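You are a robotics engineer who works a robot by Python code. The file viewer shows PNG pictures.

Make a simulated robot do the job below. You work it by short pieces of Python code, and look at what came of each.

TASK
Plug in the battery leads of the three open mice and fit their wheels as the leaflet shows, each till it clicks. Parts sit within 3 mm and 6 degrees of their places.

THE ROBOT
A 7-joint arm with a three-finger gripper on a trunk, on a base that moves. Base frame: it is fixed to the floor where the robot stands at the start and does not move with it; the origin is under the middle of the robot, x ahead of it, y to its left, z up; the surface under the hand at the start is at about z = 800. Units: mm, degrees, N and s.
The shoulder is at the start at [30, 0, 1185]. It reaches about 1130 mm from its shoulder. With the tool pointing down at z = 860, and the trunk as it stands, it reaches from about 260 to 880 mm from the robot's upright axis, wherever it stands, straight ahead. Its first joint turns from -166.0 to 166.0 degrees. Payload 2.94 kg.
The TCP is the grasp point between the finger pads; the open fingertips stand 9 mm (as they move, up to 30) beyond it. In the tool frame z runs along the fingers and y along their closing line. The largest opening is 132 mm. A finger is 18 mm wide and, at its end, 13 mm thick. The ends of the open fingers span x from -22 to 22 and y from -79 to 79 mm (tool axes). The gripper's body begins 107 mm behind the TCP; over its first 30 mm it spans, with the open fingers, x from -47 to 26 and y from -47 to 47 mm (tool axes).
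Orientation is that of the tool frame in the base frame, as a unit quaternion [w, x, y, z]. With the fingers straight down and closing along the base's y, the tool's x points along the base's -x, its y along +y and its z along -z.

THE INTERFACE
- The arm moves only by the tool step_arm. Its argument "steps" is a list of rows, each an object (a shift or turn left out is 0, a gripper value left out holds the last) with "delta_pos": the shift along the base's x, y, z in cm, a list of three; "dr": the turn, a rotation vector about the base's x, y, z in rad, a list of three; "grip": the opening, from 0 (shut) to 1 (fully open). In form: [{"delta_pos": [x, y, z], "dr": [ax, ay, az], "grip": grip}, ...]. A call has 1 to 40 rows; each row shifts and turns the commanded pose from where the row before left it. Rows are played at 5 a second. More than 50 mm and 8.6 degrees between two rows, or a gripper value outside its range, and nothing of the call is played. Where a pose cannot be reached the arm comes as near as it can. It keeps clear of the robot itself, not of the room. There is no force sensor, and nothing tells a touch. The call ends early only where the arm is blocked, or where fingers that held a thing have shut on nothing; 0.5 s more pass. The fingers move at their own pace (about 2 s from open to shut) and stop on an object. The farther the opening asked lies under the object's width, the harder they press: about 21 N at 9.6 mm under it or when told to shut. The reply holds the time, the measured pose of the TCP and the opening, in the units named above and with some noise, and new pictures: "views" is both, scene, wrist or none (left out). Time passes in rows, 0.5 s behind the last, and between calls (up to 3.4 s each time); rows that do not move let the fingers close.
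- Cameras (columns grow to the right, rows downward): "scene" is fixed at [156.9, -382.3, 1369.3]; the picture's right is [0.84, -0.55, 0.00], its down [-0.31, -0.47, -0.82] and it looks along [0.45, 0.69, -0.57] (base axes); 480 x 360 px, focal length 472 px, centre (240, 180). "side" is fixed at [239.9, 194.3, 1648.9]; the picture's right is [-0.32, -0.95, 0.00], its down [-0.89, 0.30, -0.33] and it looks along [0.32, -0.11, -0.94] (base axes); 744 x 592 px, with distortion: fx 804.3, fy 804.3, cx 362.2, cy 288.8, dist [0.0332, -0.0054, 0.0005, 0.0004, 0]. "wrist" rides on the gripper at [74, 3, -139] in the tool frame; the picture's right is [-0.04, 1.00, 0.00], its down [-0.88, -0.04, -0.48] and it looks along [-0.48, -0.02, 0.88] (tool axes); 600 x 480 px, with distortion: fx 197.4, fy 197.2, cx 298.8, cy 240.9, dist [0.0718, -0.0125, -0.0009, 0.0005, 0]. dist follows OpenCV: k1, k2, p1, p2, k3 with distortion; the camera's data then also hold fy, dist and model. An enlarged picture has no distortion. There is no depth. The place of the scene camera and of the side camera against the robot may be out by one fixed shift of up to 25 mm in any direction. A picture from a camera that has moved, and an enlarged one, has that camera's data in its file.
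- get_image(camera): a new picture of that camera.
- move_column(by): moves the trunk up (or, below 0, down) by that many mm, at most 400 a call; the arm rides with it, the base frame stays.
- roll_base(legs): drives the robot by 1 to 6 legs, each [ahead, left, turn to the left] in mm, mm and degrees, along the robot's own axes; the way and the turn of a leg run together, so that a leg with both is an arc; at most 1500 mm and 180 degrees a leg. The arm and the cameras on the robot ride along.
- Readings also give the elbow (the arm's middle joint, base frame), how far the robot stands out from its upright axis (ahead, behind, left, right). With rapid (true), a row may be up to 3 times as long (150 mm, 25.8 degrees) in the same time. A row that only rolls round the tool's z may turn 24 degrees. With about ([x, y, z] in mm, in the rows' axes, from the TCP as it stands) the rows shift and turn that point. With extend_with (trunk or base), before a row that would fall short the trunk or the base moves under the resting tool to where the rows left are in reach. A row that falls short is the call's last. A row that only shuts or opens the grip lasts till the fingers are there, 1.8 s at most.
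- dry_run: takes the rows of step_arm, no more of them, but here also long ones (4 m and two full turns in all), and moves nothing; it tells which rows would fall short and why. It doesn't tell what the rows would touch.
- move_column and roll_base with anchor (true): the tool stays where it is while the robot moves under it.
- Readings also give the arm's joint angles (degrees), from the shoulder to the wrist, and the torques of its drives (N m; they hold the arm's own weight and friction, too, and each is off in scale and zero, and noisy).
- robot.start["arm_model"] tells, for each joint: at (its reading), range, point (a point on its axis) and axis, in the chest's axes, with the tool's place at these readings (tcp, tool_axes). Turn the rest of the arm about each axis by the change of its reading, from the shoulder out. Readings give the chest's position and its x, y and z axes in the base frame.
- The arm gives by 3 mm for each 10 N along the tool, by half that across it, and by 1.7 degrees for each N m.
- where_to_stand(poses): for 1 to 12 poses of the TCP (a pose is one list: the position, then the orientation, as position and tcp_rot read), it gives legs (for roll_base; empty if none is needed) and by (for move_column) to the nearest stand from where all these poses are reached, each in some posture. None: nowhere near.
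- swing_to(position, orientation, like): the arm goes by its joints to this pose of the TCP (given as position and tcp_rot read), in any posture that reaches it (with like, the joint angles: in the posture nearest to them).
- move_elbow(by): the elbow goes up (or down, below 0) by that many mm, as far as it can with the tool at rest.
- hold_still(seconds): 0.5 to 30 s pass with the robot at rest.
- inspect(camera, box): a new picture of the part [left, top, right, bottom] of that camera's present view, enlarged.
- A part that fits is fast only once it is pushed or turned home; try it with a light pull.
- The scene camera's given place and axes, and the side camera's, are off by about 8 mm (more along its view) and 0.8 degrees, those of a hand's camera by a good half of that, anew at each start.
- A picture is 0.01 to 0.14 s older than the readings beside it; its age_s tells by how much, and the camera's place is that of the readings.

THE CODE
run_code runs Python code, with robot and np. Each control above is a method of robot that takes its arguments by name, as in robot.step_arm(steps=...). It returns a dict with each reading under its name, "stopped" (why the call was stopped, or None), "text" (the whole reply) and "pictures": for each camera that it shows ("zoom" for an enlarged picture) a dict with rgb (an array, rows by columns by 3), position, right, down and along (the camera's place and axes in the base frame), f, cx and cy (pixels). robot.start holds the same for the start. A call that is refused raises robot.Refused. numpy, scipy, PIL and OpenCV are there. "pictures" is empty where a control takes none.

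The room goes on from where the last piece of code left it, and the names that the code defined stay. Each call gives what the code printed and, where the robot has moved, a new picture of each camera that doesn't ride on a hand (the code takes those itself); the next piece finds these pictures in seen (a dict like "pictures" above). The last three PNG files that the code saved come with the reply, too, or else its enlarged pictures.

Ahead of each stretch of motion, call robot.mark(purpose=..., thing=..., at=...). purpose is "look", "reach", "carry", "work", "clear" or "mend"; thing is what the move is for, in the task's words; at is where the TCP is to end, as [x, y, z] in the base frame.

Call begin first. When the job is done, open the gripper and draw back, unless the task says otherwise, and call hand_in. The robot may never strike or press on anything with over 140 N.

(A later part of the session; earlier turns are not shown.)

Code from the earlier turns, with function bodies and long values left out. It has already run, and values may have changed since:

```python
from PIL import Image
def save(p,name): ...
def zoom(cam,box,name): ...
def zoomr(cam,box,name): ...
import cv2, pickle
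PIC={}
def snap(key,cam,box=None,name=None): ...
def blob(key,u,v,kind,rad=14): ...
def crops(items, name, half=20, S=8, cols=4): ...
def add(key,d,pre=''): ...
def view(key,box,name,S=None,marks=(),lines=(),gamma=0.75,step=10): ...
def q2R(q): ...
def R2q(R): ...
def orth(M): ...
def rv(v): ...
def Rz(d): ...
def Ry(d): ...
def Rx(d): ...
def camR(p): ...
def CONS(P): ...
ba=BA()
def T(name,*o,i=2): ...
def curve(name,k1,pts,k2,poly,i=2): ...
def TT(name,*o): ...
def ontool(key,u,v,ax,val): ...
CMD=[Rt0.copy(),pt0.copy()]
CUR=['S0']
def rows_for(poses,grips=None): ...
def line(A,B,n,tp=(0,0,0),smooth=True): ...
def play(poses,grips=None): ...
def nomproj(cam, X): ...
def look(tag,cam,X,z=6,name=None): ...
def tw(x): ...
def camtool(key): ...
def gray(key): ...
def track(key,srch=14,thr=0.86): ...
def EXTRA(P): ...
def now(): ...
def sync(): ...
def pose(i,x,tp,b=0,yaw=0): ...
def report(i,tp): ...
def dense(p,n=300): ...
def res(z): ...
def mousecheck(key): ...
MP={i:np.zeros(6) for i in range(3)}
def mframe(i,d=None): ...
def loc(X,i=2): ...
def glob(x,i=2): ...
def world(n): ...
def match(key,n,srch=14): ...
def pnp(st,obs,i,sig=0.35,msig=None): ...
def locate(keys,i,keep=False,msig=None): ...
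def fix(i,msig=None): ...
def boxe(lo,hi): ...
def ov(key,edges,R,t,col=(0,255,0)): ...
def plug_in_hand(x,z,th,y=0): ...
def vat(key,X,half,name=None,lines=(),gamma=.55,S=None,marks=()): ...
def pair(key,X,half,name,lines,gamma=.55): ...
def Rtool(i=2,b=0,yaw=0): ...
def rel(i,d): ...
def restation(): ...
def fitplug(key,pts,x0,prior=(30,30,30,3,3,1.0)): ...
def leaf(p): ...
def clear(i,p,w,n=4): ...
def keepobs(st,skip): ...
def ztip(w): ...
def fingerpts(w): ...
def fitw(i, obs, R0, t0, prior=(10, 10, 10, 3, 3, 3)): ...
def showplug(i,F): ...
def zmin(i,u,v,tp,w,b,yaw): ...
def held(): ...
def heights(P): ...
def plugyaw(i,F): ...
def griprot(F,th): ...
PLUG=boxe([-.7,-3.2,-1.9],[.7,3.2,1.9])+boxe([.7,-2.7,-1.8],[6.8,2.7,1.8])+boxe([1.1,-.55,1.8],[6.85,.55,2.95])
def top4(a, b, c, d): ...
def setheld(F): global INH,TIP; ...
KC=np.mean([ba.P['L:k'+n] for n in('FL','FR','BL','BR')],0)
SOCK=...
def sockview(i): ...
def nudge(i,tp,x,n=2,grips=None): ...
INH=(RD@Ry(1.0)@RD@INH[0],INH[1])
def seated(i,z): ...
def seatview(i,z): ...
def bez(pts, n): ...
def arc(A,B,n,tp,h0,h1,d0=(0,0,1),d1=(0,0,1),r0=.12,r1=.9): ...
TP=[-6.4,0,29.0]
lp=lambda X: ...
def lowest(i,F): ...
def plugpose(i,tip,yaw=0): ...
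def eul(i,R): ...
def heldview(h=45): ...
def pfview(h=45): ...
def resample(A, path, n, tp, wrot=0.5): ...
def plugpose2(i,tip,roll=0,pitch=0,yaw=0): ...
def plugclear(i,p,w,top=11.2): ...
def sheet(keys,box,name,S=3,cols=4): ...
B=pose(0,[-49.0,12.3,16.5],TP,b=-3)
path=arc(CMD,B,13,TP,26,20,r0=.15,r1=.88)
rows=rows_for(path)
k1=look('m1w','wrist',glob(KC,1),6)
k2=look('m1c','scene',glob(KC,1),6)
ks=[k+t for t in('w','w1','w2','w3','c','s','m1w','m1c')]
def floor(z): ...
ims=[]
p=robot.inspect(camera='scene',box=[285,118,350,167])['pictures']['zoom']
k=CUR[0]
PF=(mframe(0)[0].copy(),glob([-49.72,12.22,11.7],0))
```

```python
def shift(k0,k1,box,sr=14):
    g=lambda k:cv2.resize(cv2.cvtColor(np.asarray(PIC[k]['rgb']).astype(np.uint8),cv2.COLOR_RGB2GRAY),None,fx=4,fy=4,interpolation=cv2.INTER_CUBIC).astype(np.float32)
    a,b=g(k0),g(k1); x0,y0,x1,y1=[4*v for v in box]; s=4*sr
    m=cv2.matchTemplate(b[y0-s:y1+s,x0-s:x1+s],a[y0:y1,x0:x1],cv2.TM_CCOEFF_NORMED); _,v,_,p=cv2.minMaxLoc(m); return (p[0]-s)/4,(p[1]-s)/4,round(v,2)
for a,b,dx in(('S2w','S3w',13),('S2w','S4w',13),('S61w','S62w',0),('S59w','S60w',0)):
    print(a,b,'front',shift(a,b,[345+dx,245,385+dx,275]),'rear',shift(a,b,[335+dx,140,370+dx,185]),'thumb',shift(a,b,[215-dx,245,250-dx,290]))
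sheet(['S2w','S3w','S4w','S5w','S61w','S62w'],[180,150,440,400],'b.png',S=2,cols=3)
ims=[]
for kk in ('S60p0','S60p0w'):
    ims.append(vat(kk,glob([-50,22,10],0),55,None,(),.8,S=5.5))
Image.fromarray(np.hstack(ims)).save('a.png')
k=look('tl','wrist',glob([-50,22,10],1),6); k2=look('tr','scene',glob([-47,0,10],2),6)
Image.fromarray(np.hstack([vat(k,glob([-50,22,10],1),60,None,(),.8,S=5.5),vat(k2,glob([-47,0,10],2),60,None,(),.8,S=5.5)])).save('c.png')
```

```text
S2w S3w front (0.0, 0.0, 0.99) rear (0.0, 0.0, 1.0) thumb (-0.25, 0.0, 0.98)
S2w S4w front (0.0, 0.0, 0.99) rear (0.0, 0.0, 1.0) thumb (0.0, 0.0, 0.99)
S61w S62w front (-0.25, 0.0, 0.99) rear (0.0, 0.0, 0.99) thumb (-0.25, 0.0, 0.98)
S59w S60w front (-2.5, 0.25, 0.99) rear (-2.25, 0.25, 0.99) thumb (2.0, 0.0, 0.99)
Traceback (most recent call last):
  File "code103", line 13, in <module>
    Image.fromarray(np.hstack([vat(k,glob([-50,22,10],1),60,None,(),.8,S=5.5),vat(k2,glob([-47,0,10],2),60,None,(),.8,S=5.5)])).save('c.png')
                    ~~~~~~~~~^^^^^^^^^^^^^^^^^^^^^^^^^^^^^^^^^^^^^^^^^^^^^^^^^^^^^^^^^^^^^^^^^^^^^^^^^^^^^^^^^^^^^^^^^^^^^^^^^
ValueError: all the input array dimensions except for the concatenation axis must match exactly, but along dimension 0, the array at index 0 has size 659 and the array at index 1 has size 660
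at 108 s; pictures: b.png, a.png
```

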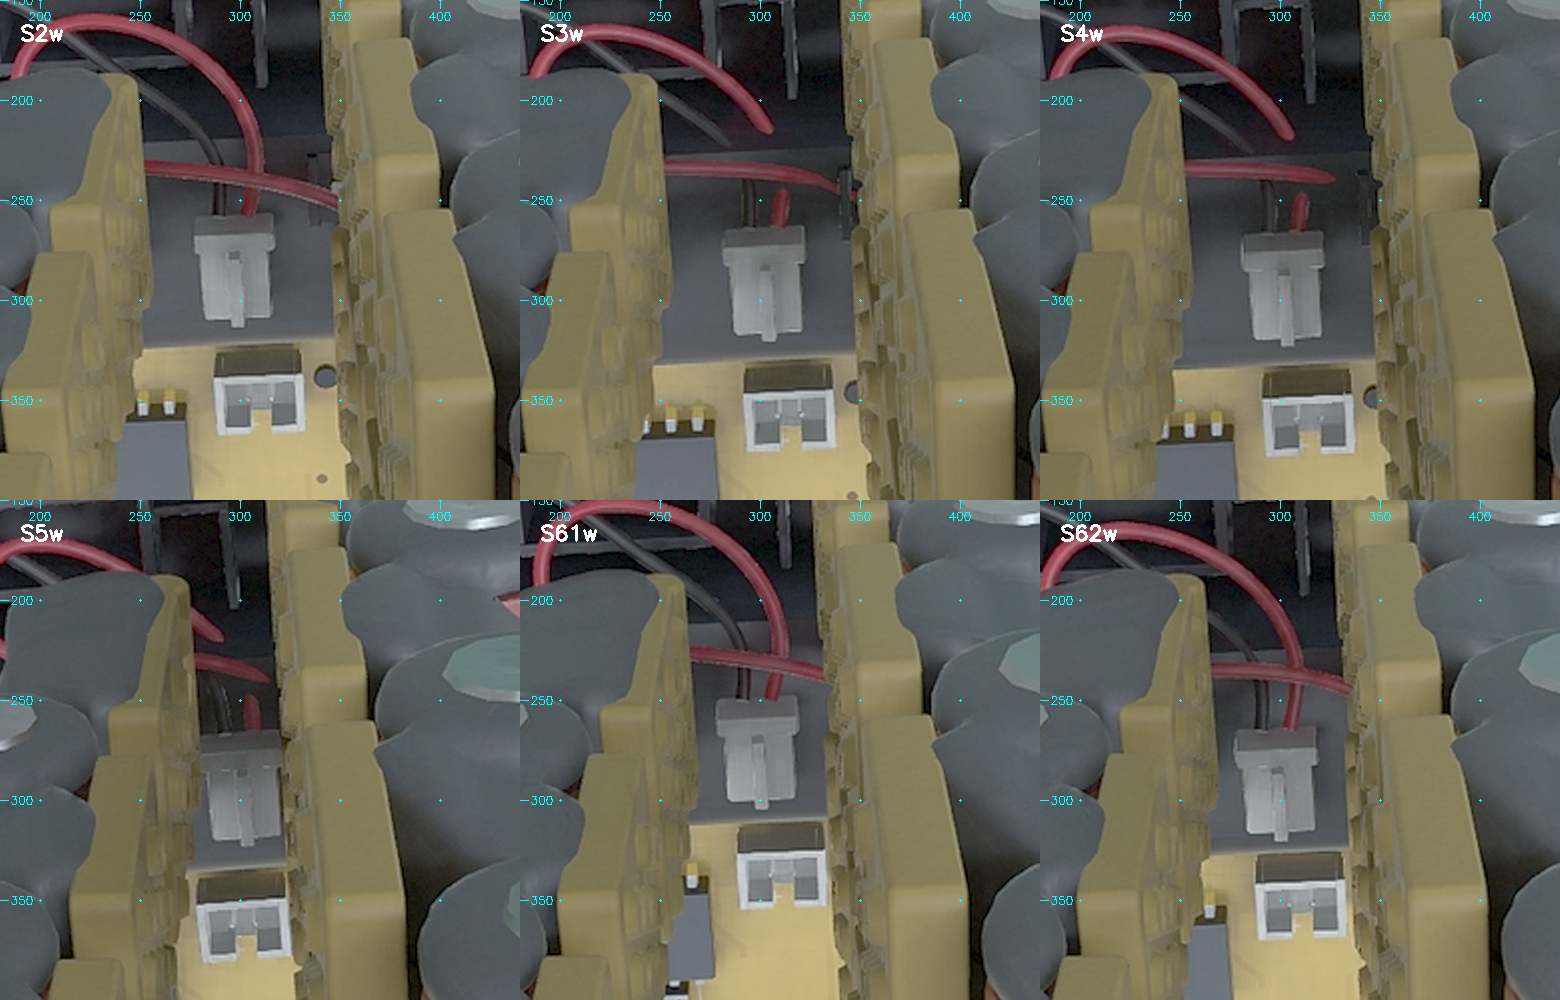

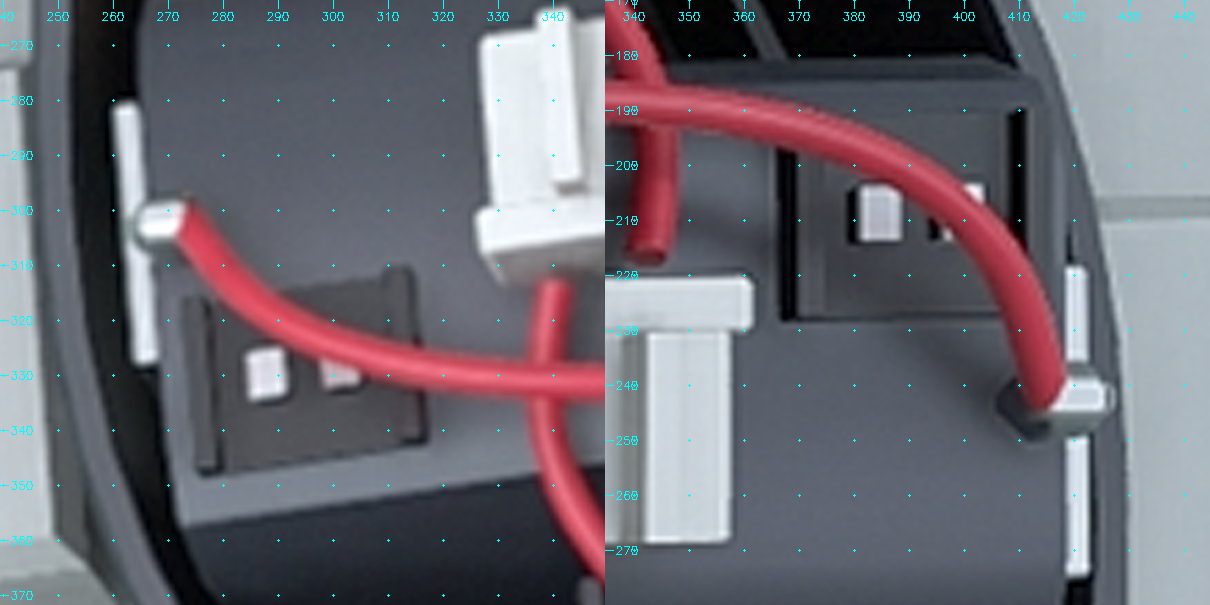

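```python
nudge(0,TP,[-48.8,12.4,10.4],n=2)
k=CUR[0]; PF=(mframe(0)[0].copy(),glob([-49.72,12.22,11.7],0))
pair(k+'w',PF[1]+3*PF[0][:,0],60,'a.png',ov(k+'w',PLUG,*PF)); vat(k+'c',PF[1],60,'c.png')
a,b,dx='S61w',k+'w',0
print(a,b,'front',shift(a,b,[345+dx,245,385+dx,275]),'rear',shift(a,b,[335+dx,140,370+dx,185]),'thumb',shift(a,b,[215-dx,245,250-dx,290]))
```

```text
S63 t 108.2 stopped None pos [560.1, 297.3, 850.6] err [1.14 0.51 1.08] [ 0.13  0.02 -0.11] w 9.5 tq [0.79, -27.6, -20.1, -7.69, -0.16, -0.09, 0.01]
located S63 86 of 86 own {'wrist': 14, 'side': 0, 'scene': 5} rms 0.27 corr [-0.07 -0.04  0.13 -1.05 -0.2  -0.73] mouse [-0.15  0.13  0.    0.03 -0.06  0.  ]
point [-48.81  12.76  10.71] yaw,b,roll [ 0.15 -3.03  0.07] | true-cmd [0.04 0.36 0.35] [ 0.06 -0.02  0.01]
off [-0.01  0.36  0.31]
S61w S63w front (-1.0, 0.25, 0.98) rear (-0.75, 0.25, 0.99) thumb (0.75, 0.0, 0.98)
at 108 s; pictures: scene, side, a.png, c.png
```

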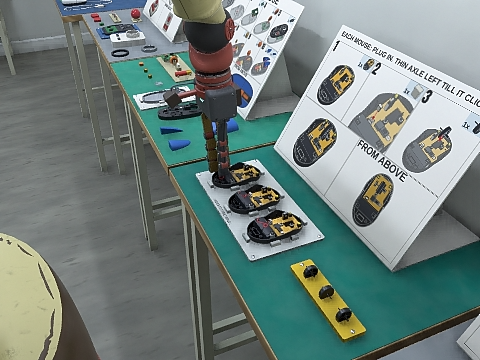

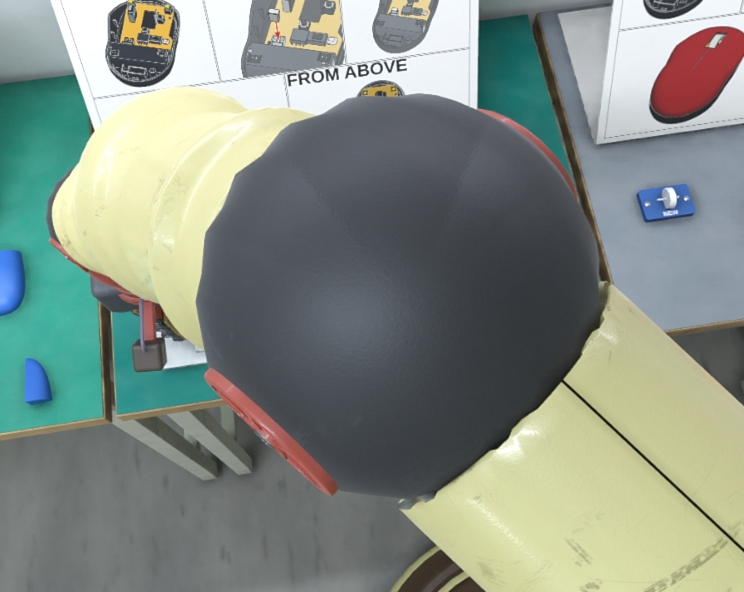

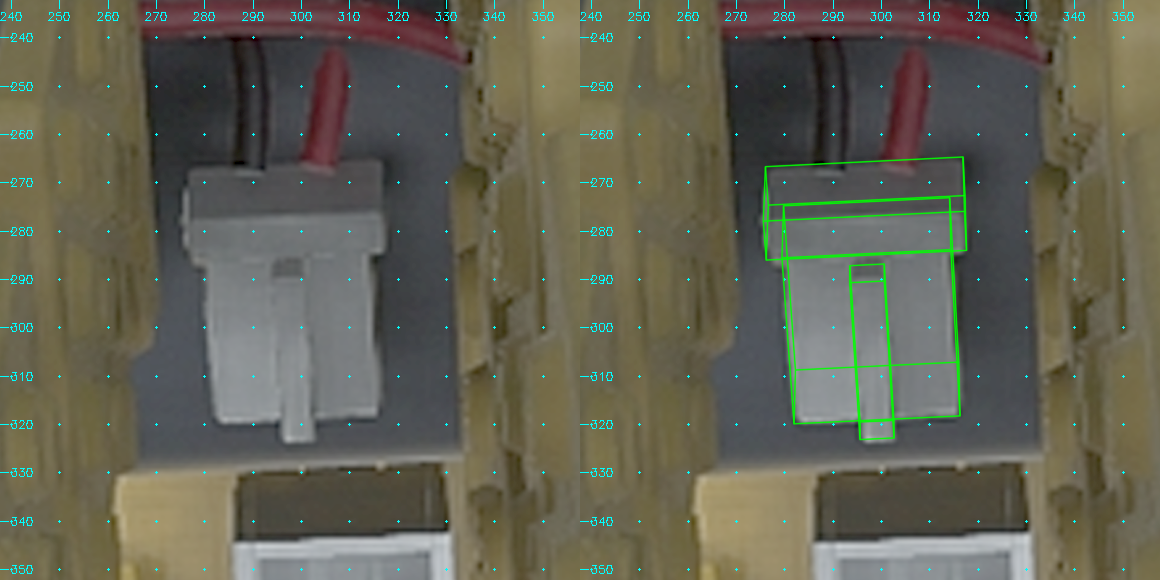

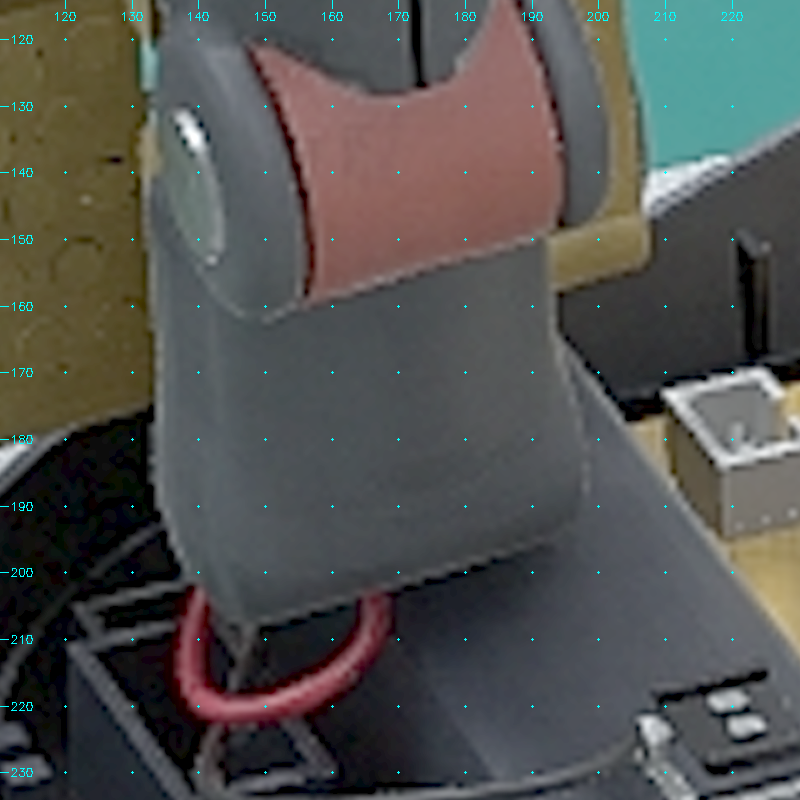

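```python
sync(); B=rel(0,[0,-.1,-.6])
r=play([B,B,B,B],[None,2.0,None,None]); fix(0); report(0,TP)
k=CUR[0]; PF=(mframe(0)[0].copy(),glob([-49.72,12.22,11.7],0))
pair(k+'w',PF[1]+3*PF[0][:,0],60,'a.png',ov(k+'w',PLUG,*PF)); vat(k+'c',PF[1],60,'c.png')
```

```text
S64 t 109.5 stopped None pos [560.4, 297.6, 850.3] err [1.37 0.6  1.03] [ 0.18  0.03 -0.12] w 6.4 tq [1.59, -27.06, -19.8, -7.18, -0.26, 0.27, 0.02]
located S64 87 of 89 own {'wrist': 17, 'side': 0, 'scene': 4} rms 0.29 corr [-0.04 -0.07  0.12 -1.   -0.14 -0.66] mouse [-0.16  0.02  0.19  0.45 -0.85 -0.01]
point [-48.86  14.1   10.53] yaw,b,roll [ 0.14 -3.05  0.22] | true-cmd [0.3  0.59 0.37] [ 0.15 -0.04  0.  ]
at 110 s; pictures: scene, side, a.png, c.png
```

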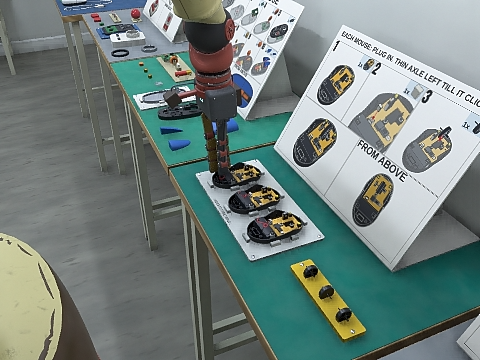

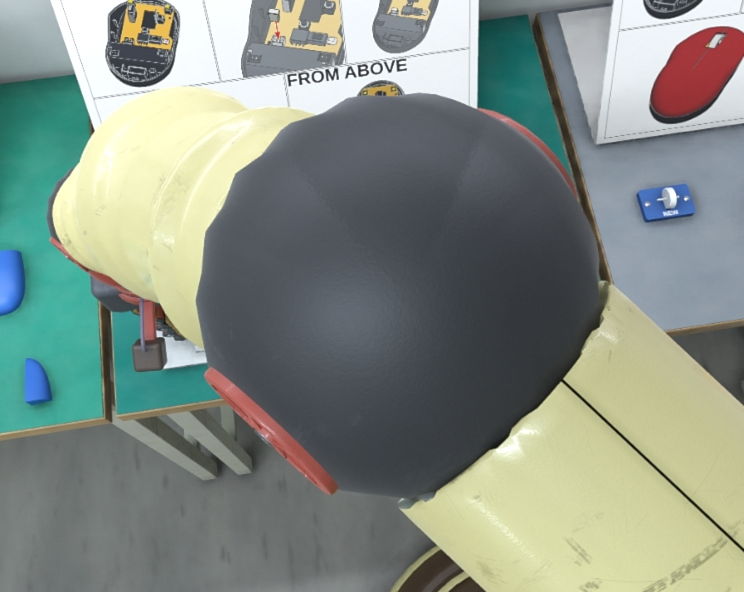

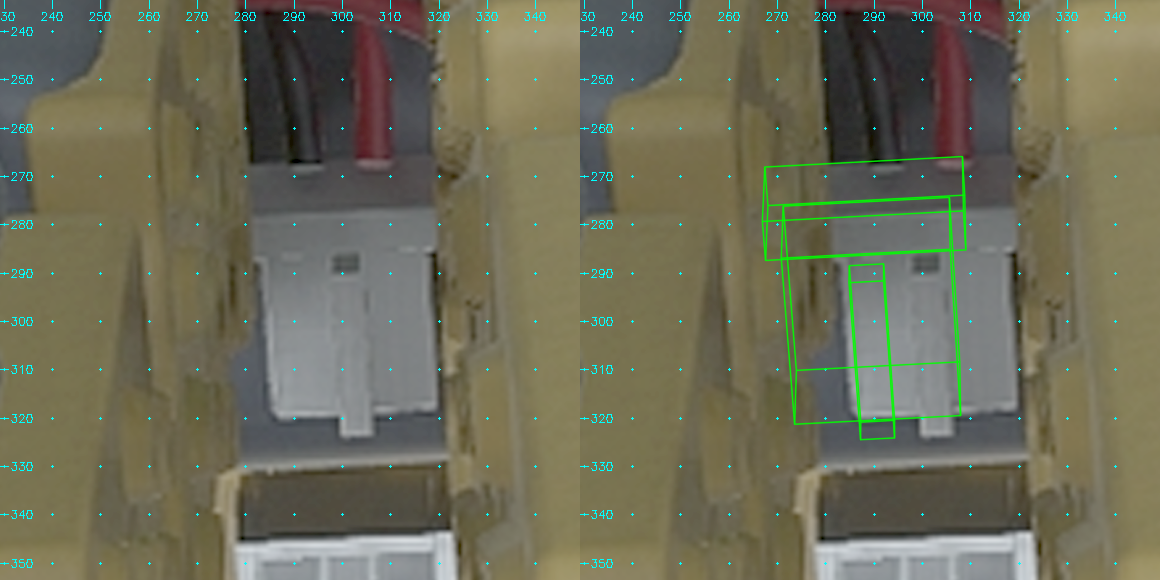

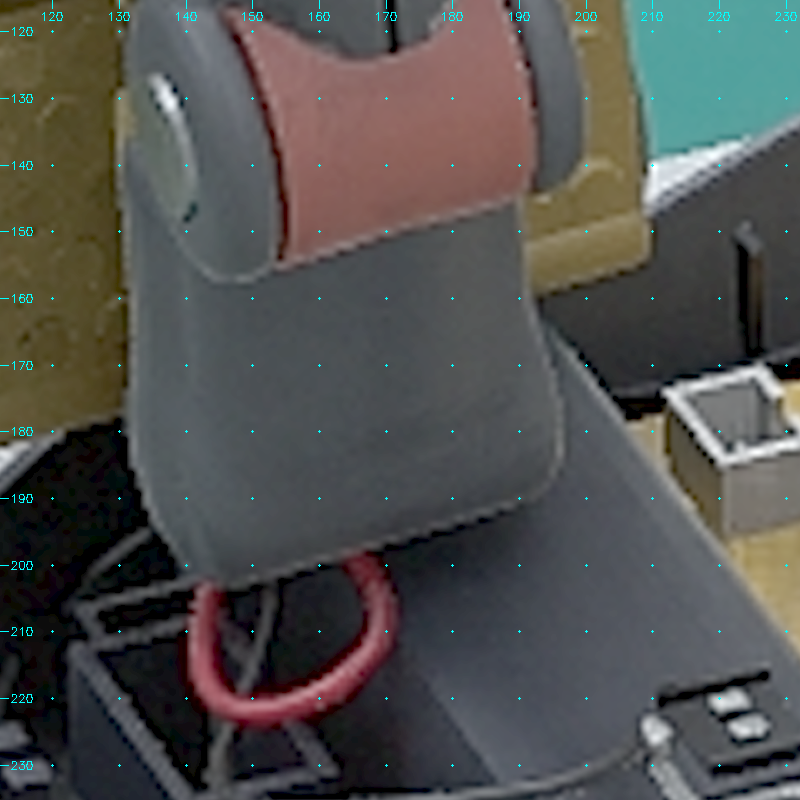

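```python
k=CUR[0]
obs=[((6.8,-2.7,1.8),(285.6,320.3)),((6.8,2.7,1.8),(319.5,318.6)),((6.85,-.55,2.95),(299.6,324.2)),((6.85,.55,2.95),(306.6,323.8)),((-.7,-3.2,1.9),(279.6,278)),((-.7,3.2,1.9),(320.6,276))]
PF=fitw(0,{k+'w':obs},mframe(0)[0].copy(),glob([-49.8,14.1,11.7],0),prior=(2,2,2,1,1,.1)); setheld(PF)
sheet(['S15w','S17w','S19w','S41w','S42w','S43w'],[150,100,450,380],'b.png',S=1.7,cols=3)
for u in (-45,-46,-47):
  for z in (16.5,17,17.5,18,18.5):
    B=pose(0,[u,3,z],INH[1],b=40); F=(B[0]@INH[0],B[1]+B[0]@INH[1]); print(u,z,clear(0,B,12.5,2),loc(F[1]+F[0]@np.array([6.8,0,-1.8]),0))
```

```text
flange [-49.73  14.14  11.7 ] mid [-46.68  14.13  11.74] tip [-42.93  14.12  11.8 ] axis [ 1.   -0.    0.01] psi -0.8 rib [-0.01  0.01  1.  ]
maxres 0.47982040911978174
in hand [-5.6   0.05 27.79] [ 2.24 -0.15 -0.71]
-45 16.5 [(-0.7, 'bat'), (-0.1, 'sock')] [-41.17   2.98  10.6 ]
-45 17 [(-0.2, 'bat'), (0.4, 'sock')] [-41.17   2.98  11.1 ]
-45 17.5 [(0.3, 'bat'), (0.9, 'sock')] [-41.17   2.98  11.6 ]
-45 18 [(0.8, 'bat'), (1.4, 'sock')] [-41.17   2.98  12.1 ]
-45 18.5 [(1.3, 'bat'), (1.9, 'sock')] [-41.17   2.98  12.6 ]
-46 16.5 [(-1.3, 'bat'), (0.5, 'sock')] [-42.17   2.98  10.6 ]
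-46 17 [(-0.8, 'bat'), (1.0, 'sock')] [-42.17   2.98  11.1 ]
-46 17.5 [(-0.3, 'bat'), (1.5, 'sock')] [-42.17   2.98  11.6 ]
-46 18 [(0.2, 'bat'), (2.0, 'sock')] [-42.17   2.98  12.1 ]
-46 18.5 [(0.7, 'bat'), (2.5, 'sock')] [-42.17   2.98  12.6 ]
-47 16.5 [(-2.2, 'bat'), (1.8, 'sock')] [-43.17   2.98  10.6 ]
-47 17 [(-1.7, 'bat'), (2.3, 'sock')] [-43.17   2.98  11.1 ]
-47 17.5 [(-1.2, 'bat'), (2.8, 'sock')] [-43.17   2.98  11.6 ]
-47 18 [(-0.7, 'bat'), (3.3, 'sock')] [-43.17   2.98  12.1 ]
-47 18.5 [(-0.2, 'bat'), (3.8, 'sock')] [-43.17   2.98  12.6 ]
at 110 s; pictures: b.png
```

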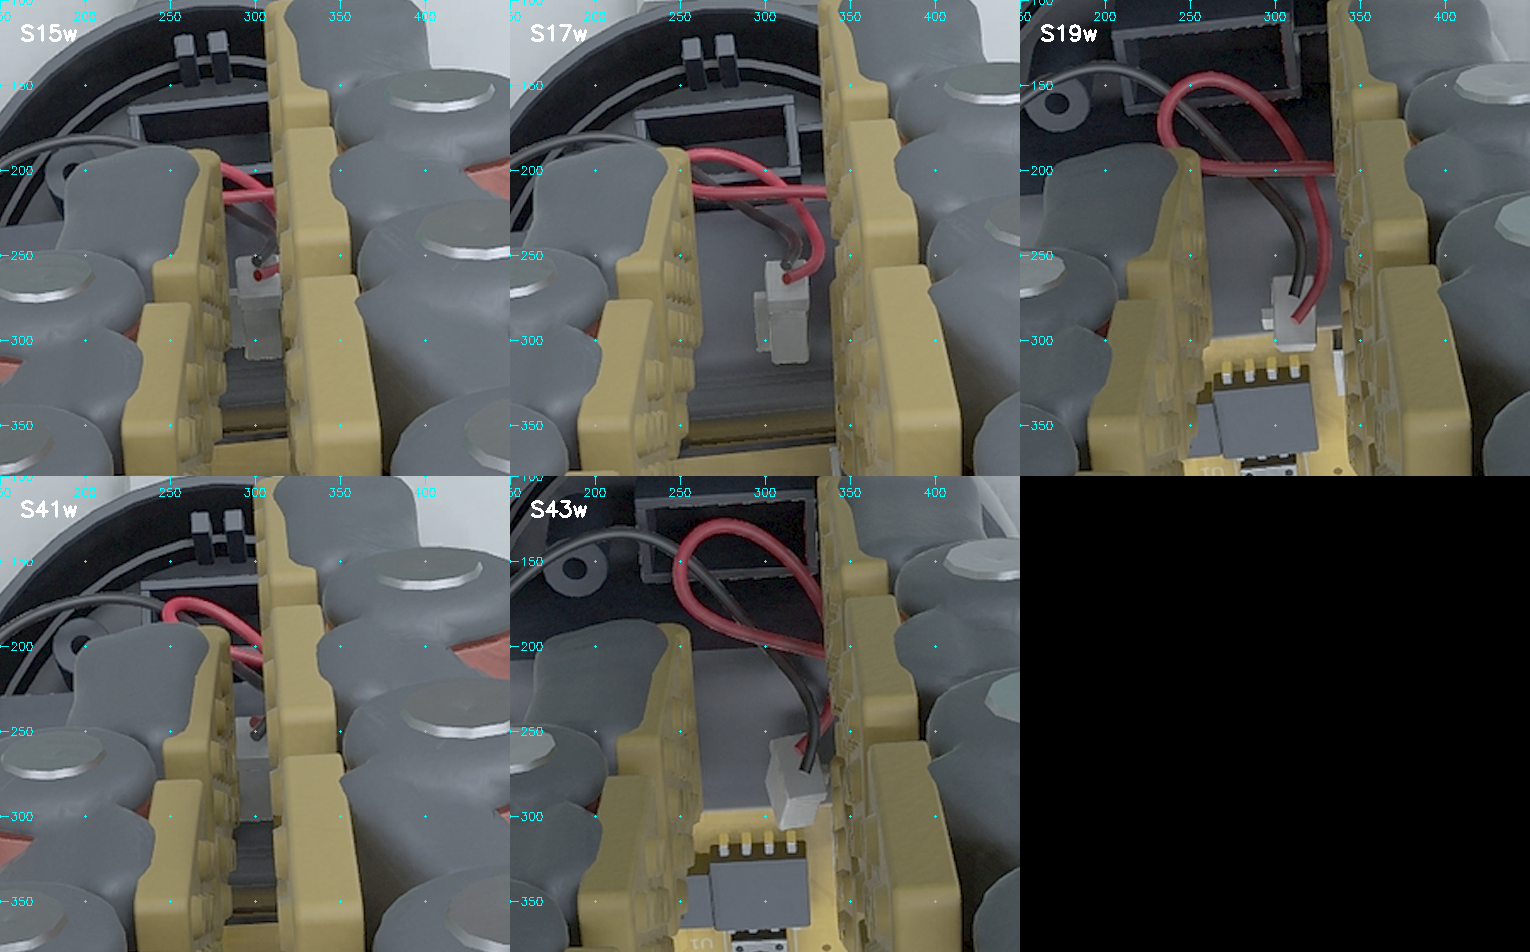

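```python
sync(); B=pose(0,[-45.8,6,18.6],INH[1],b=40)
path=arc(CMD,B,12,INH[1],9,4,r0=.1,r1=.97)
rows=rows_for(path)
for p,rw in zip(path,rows): print(loc(p[1]+p[0]@INH[1],0),eul(0,p[0]),clear(0,p,6.4,2),round(np.degrees(np.linalg.norm(rw['dr'])),1))
print(leaf(B))
assert max(np.degrees(np.linalg.norm(r['dr'])) for r in rows)<8.5 and min(clear(0,p,6.4,1)[0][0] for p in path[1:])>.5
robot.mark(purpose='carry',thing='battery lead plug of the left mouse',at=B[1].tolist())
r=play(path); fix(0); report(0,INH[1]); print(clear(0,now(),12.5)); showplug(0,held()); heldview(55)
```

```text
[-49.73  14.14  12.02] [ 0.14 -3.05  0.22] [(-0.7, 'termL'), (0.2, 'blockL')] 0.0
[-49.73  14.14  12.94] [ 0.14 -3.05  0.22] [(0.2, 'termL'), (1.1, 'blockL')] 0.0
[-49.72  14.11  14.41] [ 0.15 -1.72  0.22] [(1.8, 'termL'), (2.6, 'blockL')] 1.3
[-49.66  13.97  16.32] [0.16 2.36 0.2 ] [(3.4, 'termL'), (4.6, 'blockL')] 4.1
[-49.39  13.43  18.45] [0.17 8.6  0.16] [(4.7, 'termL'), (6.3, 'bat')] 6.2
[-48.72  12.02  20.23] [ 0.18 16.31  0.13] [(6.8, 'bat'), (6.8, 'termL')] 7.7
[-47.78  10.07  21.24] [ 0.19 24.26  0.09] [(6.6, 'bat'), (8.9, 'sock')] 7.9
[-46.82   8.1   21.64] [ 0.19 31.12  0.05] [(6.0, 'bat'), (7.6, 'sock')] 6.9
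[-46.03   6.47  21.19] [ 0.19 36.07  0.02] [(4.9, 'bat'), (5.9, 'sock')] 4.9
[-45.81   6.02  19.84] [ 0.19 38.97  0.01] [(3.2, 'bat'), (4.4, 'sock')] 2.9
[-45.8    6.    18.92] [ 0.19 40.   -0.  ] [(2.1, 'bat'), (3.3, 'sock')] 1.0
[-45.8   6.   18.6] [ 0.19 40.   -0.  ] [(1.8, 'bat'), (3.0, 'sock')] 0.0
[88.0, 74.0, 60.0, 207.0]
Traceback (most recent call last):
  File "code107", line 6, in <module>
    assert max(np.degrees(np.linalg.norm(r['dr'])) for r in rows)<8.5 and min(clear(0,p,6.4,1)[0][0] for p in path[1:])>.5
           ^^^^^^^^^^^^^^^^^^^^^^^^^^^^^^^^^^^^^^^^^^^^^^^^^^^^^^^^^^^^^^^^^^^^^^^^^^^^^^^^^^^^^^^^^^^^^^^^^^^^^^^^^^^^^^^
AssertionError
at 110 s; pictures: none, as the robot has not moved
```

```python
sync(); CMD[1]=CMD[1]+ba.mouse(0)[0]@np.array([0,-.8,-2.0])
r=play(path); fix(0); report(0,INH[1]); print(clear(0,now(),12.5)); showplug(0,held()); heldview(55)
```

```text
S65 t 112.4 stopped None pos [582.1, 285.5, 852.7] err [-0.24 -0.05 -1.29] [-0.33 -0.09  0.08] w 6.4 tq [0.6, -38.49, -23.51, -9.2, 0.61, 1.43, -0.04]
located S65 91 of 91 own {'wrist': 6, 'side': 8, 'scene': 4} rms 0.3 corr [ 0.05 -0.06  0.02  0.14 -1.32  0.35] mouse [-0.01  0.04  1.54 -0.11 -0.54  0.  ]
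point [-44.94   4.58  17.57] yaw,b,roll [ 0.08 39.81 -0.33] | true-cmd [ 0.21 -1.5  -0.99] [-0.28 -0.15  0.11]
[(0.7, 'bat'), (0.9, 'sock'), (5.9, 'pcb'), (11.7, 'blockL')]
flange [-44.94   4.58  17.57] mid [-42.68   4.52  15.53] tip [-39.89   4.44  13.02] axis [ 0.74 -0.02 -0.67] psi 42.0 rib [0.67 0.   0.74]
at 112 s; pictures: scene, side, a.png, b.png, c.png
```

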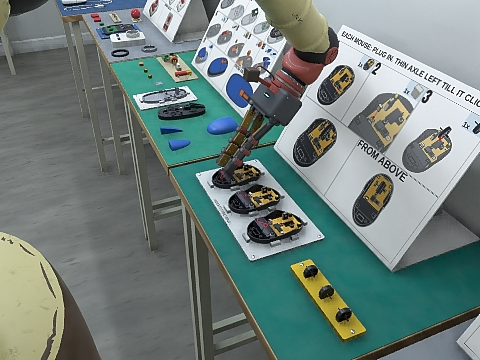

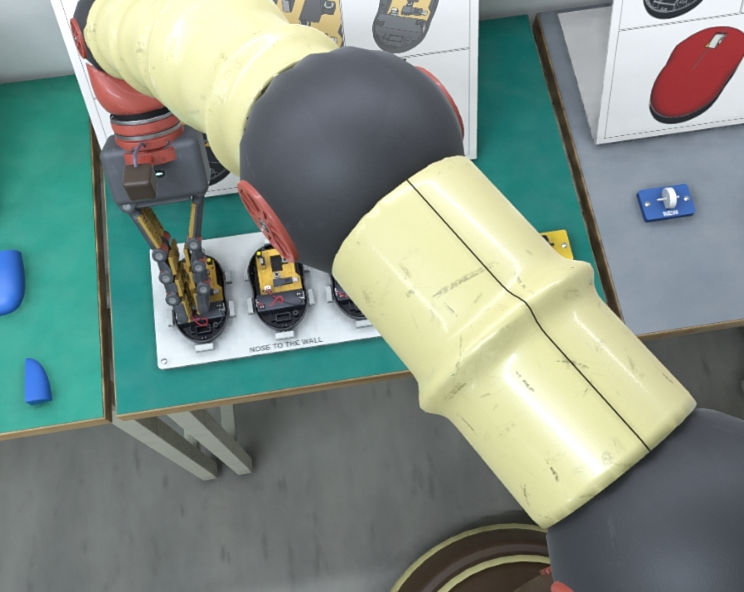

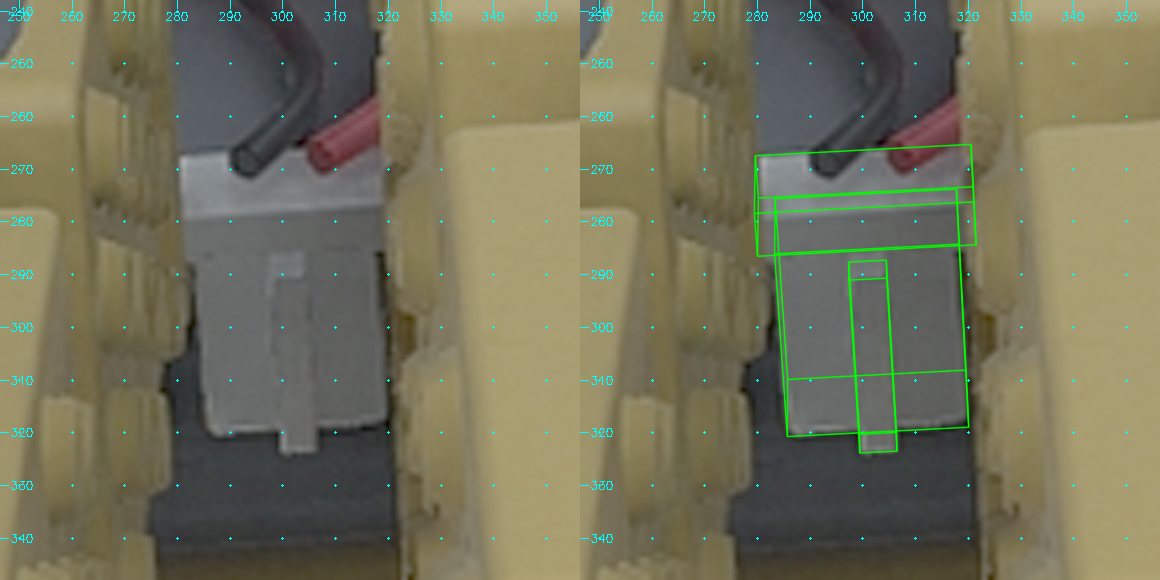

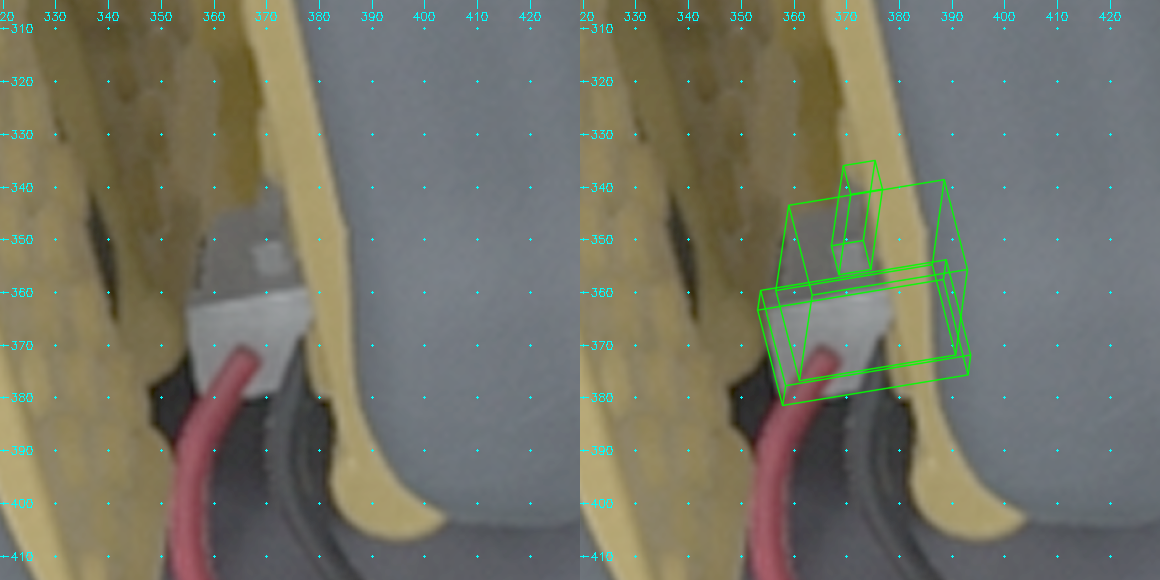

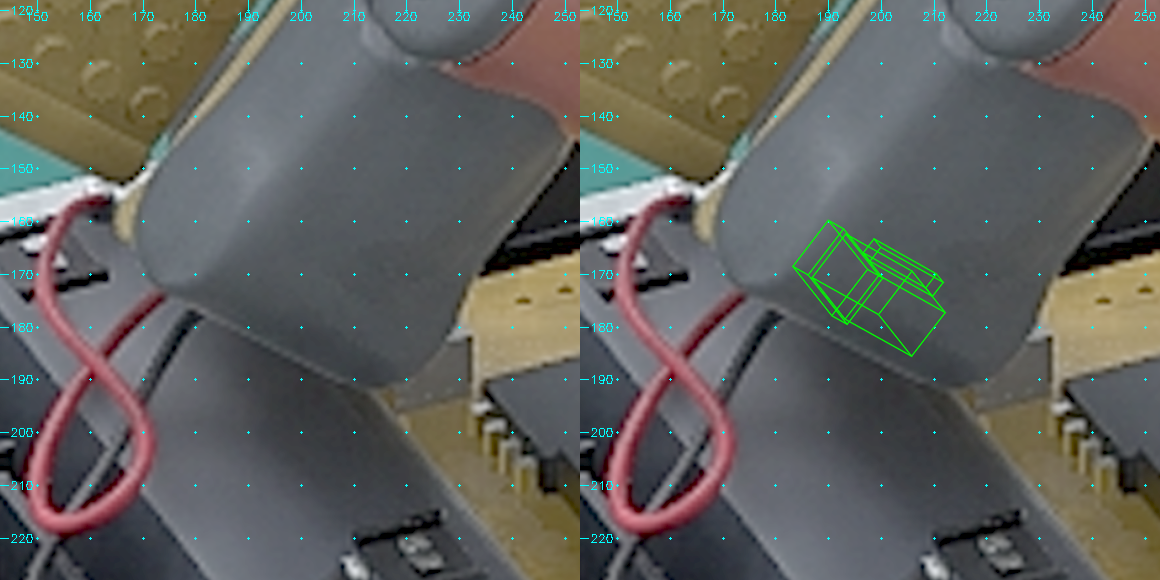

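```python
sync(); B=rel(0,[-1.1,1.2,.6]); print(clear(0,B,13))
r=play([B,B,B,B],[None,None,13.3,None]); fix(0); report(0,INH[1]); print(clear(0,now(),r['width'])); showplug(0,held()); heldview(55)
```

```text
[(0.4, 'bat'), (2.1, 'sock'), (6.4, 'pcb'), (9.1, 'termL')]
S66 t 113.7 stopped None pos [581.0, 286.8, 855.2] err [-0.35  1.26  1.55] [-0.06 -0.04 -0.03] w 12.9 tq [0.28, -37.94, -23.85, -9.81, 0.6, 1.5, -0.07]
located S66 101 of 101 own {'wrist': 19, 'side': 10, 'scene': 3} rms 0.23 corr [-0.01  0.01  0.03  0.48 -0.52 -0.83] mouse [ 0.04  0.09  1.56 -0.13 -0.54  0.04]
point [-45.96   6.56  18.83] yaw,b,roll [ 0.03 39.77 -0.41] | true-cmd [0.02 0.72 0.71] [-0.07 -0.03  0.  ]
[(1.0, 'bat'), (2.8, 'sock'), (6.8, 'termL'), (7.1, 'pcb')]
flange [-45.96   6.56  18.83] mid [-43.69   6.49  16.8 ] tip [-40.91   6.4   14.29] axis [ 0.74 -0.02 -0.67] psi 41.9 rib [0.67 0.   0.74]
at 116 s; pictures: scene, side, a.png, b.png, c.png
```

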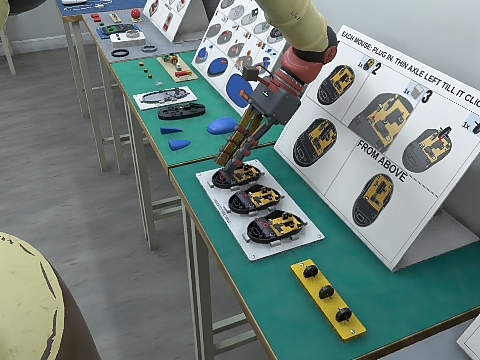

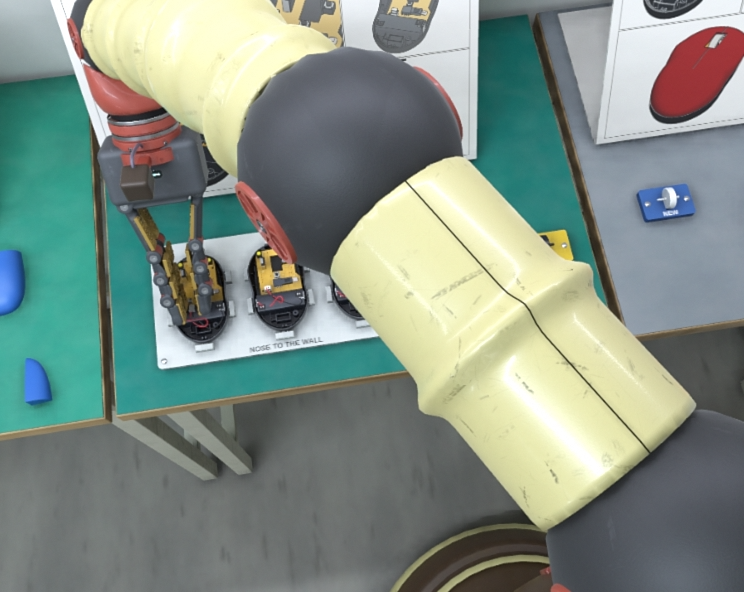

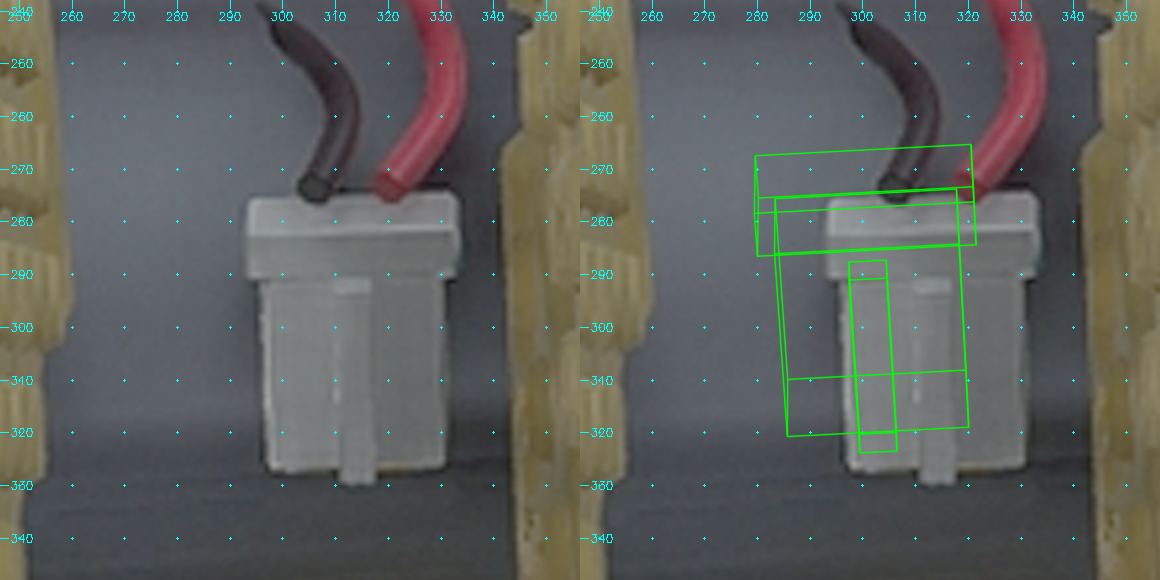

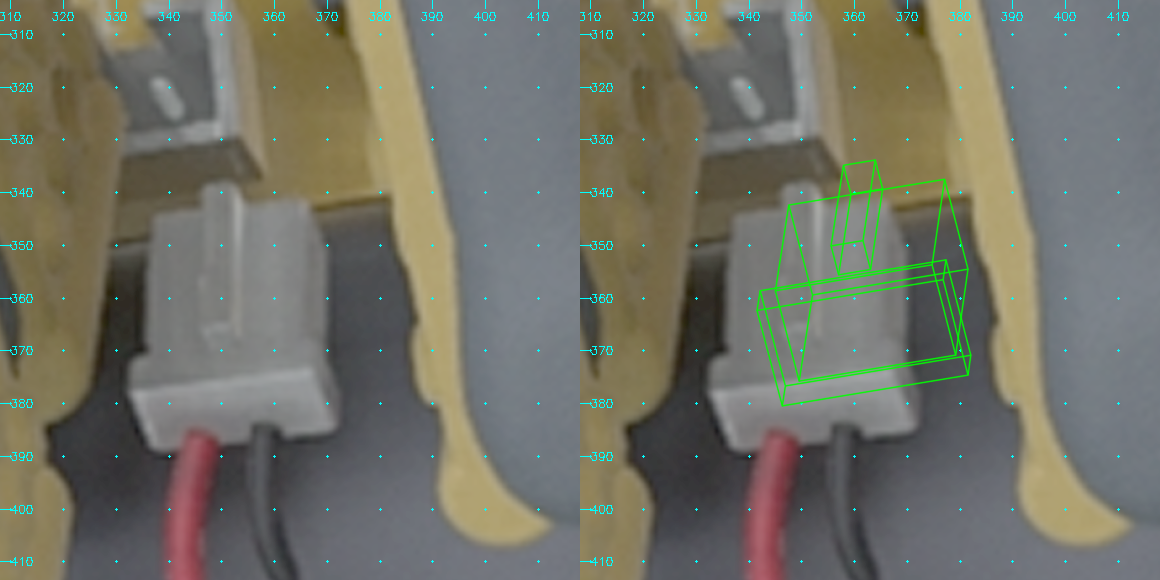

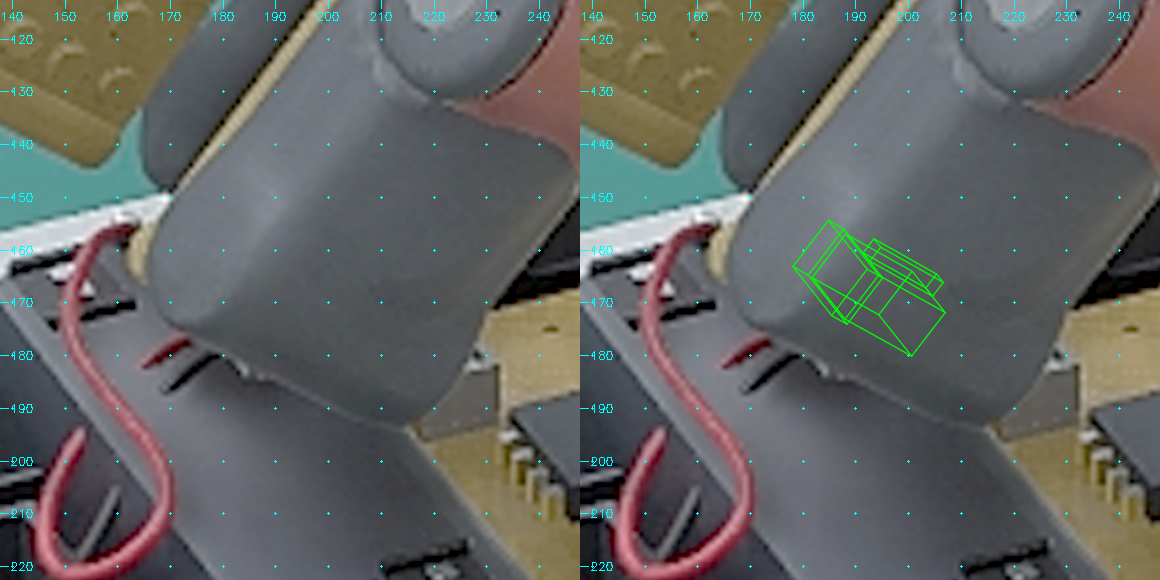

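```python
k=CUR[0]
ow=[((6.8,-2.7,1.8),(297,327.4)),((6.8,2.7,1.8),(331,326.8)),((6.85,-.55,2.95),(311,330)),((6.85,.55,2.95),(317.8,329.8))]+top4((293.6,275.7),(333.2,275),(333.6,282),(293.4,282.8))
os_=[((-.7,3.2,1.9),(332.3,378)),((-.7,-3.2,1.9),(366.8,373)),((-.7,-3.2,-1.9),(372,384.6)),((-.7,3.2,-1.9),(337,389)),((6.8,2.7,1.8),(337,345)),((6.8,-2.7,1.8),(366,341))]
PF=fitw(0,{k+'w':ow,k+'s':os_},*held(),prior=(15,15,15,3,3,4)); pfview(55); print('lowest',loc(PF[1]+PF[0]@np.array([6.8,0,-1.8]),0),plugyaw(0,PF))
k2=look('wb','wrist',tw([0,0,30]),6); sheet([k+'w',k2],[270,250,360,340],'c.png',S=6,cols=2)
```

```text
flange [-45.94   8.77  14.17] mid [-43.17   8.55  12.9 ] tip [-39.78   8.28  11.33] axis [ 0.91 -0.07 -0.42] psi 24.7 rib [0.42 0.01 0.91]
maxres 3.382498123508185
lowest [-40.53   8.27   9.7 ] -3.552848902013533
at 116 s; pictures: a.png, b.png, c.png
```

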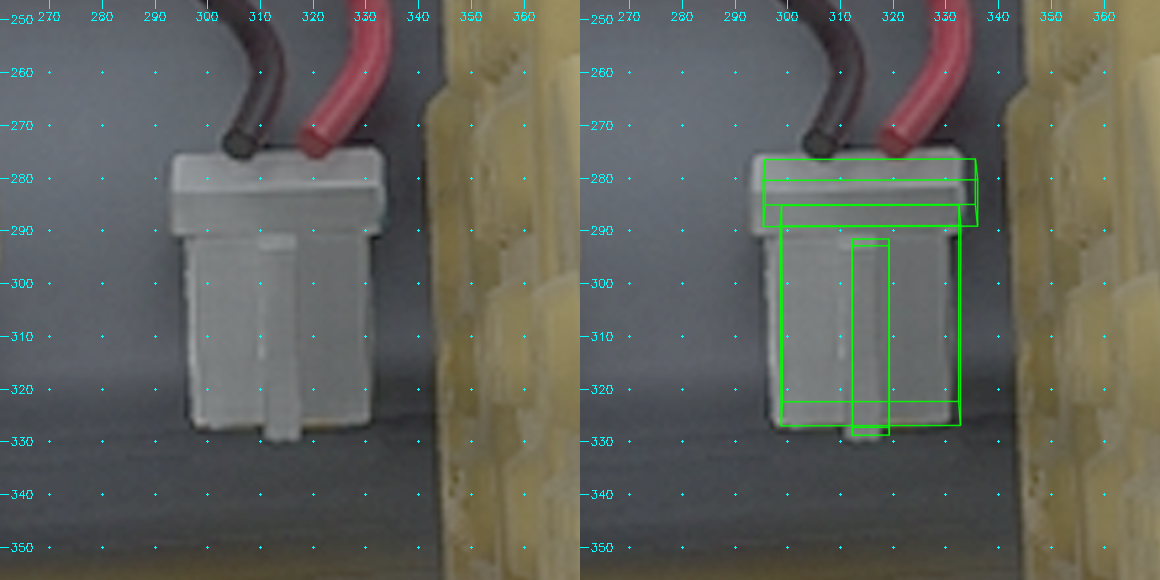

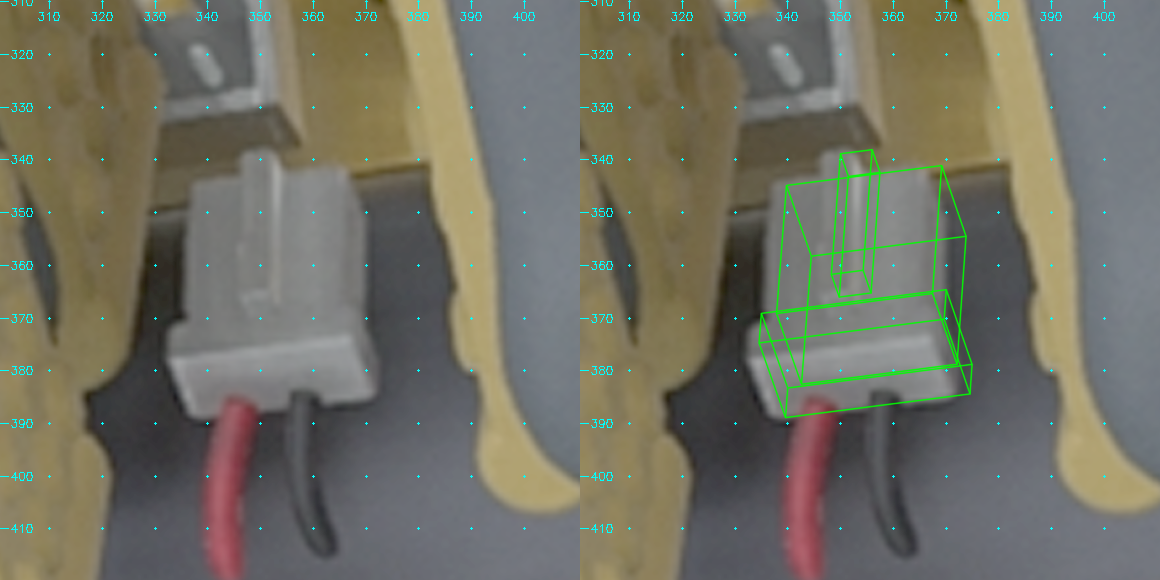

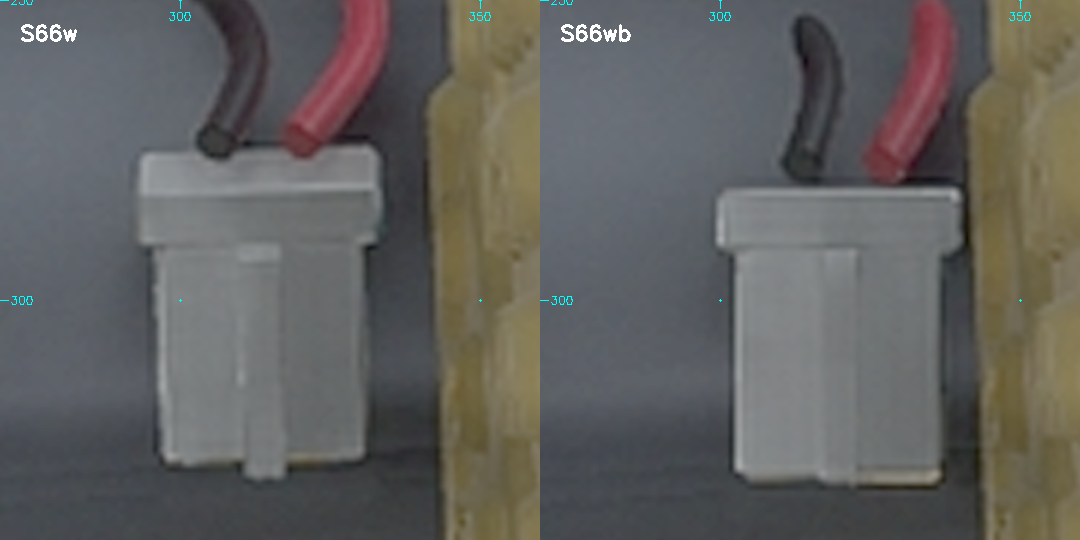

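```python
k=CUR[0]
k2=look('wc','wrist',tw([0,0,30]),6); k3=look('sb','side',glob([-28,5,8],0),6); k4=look('cb','scene',glob([-28,5,8],0),6)
print({kk:{a:b for a,b in PIC[kk].items() if a in('t','age_s')} for kk in (k+'w',k+'s',k+'wb',k2)}, list(PIC[k2].keys()))
sheet([k+'w',k+'wb',k2],[280,255,350,340],'a.png',S=7,cols=3)
view(k3,[320,325,390,405],'b.png',S=10,gamma=.6,step=5); vat(k4,PF[1],60,'c.png')
print(robot.get_image(camera='wrist')['text'][:600])
```

```text
{'S66w': {'age_s': 0.022}, 'S66s': {'age_s': 0.036}, 'S66wb': {'age_s': 0.04}, 'S66wc': {'age_s': 0.04}} ['position', 'right', 'down', 'along', 'f', 'cx', 'cy', 'age_s', 'rgb', 'cam', 'st']
taken
at 116 s; pictures: a.png, b.png, c.png
```

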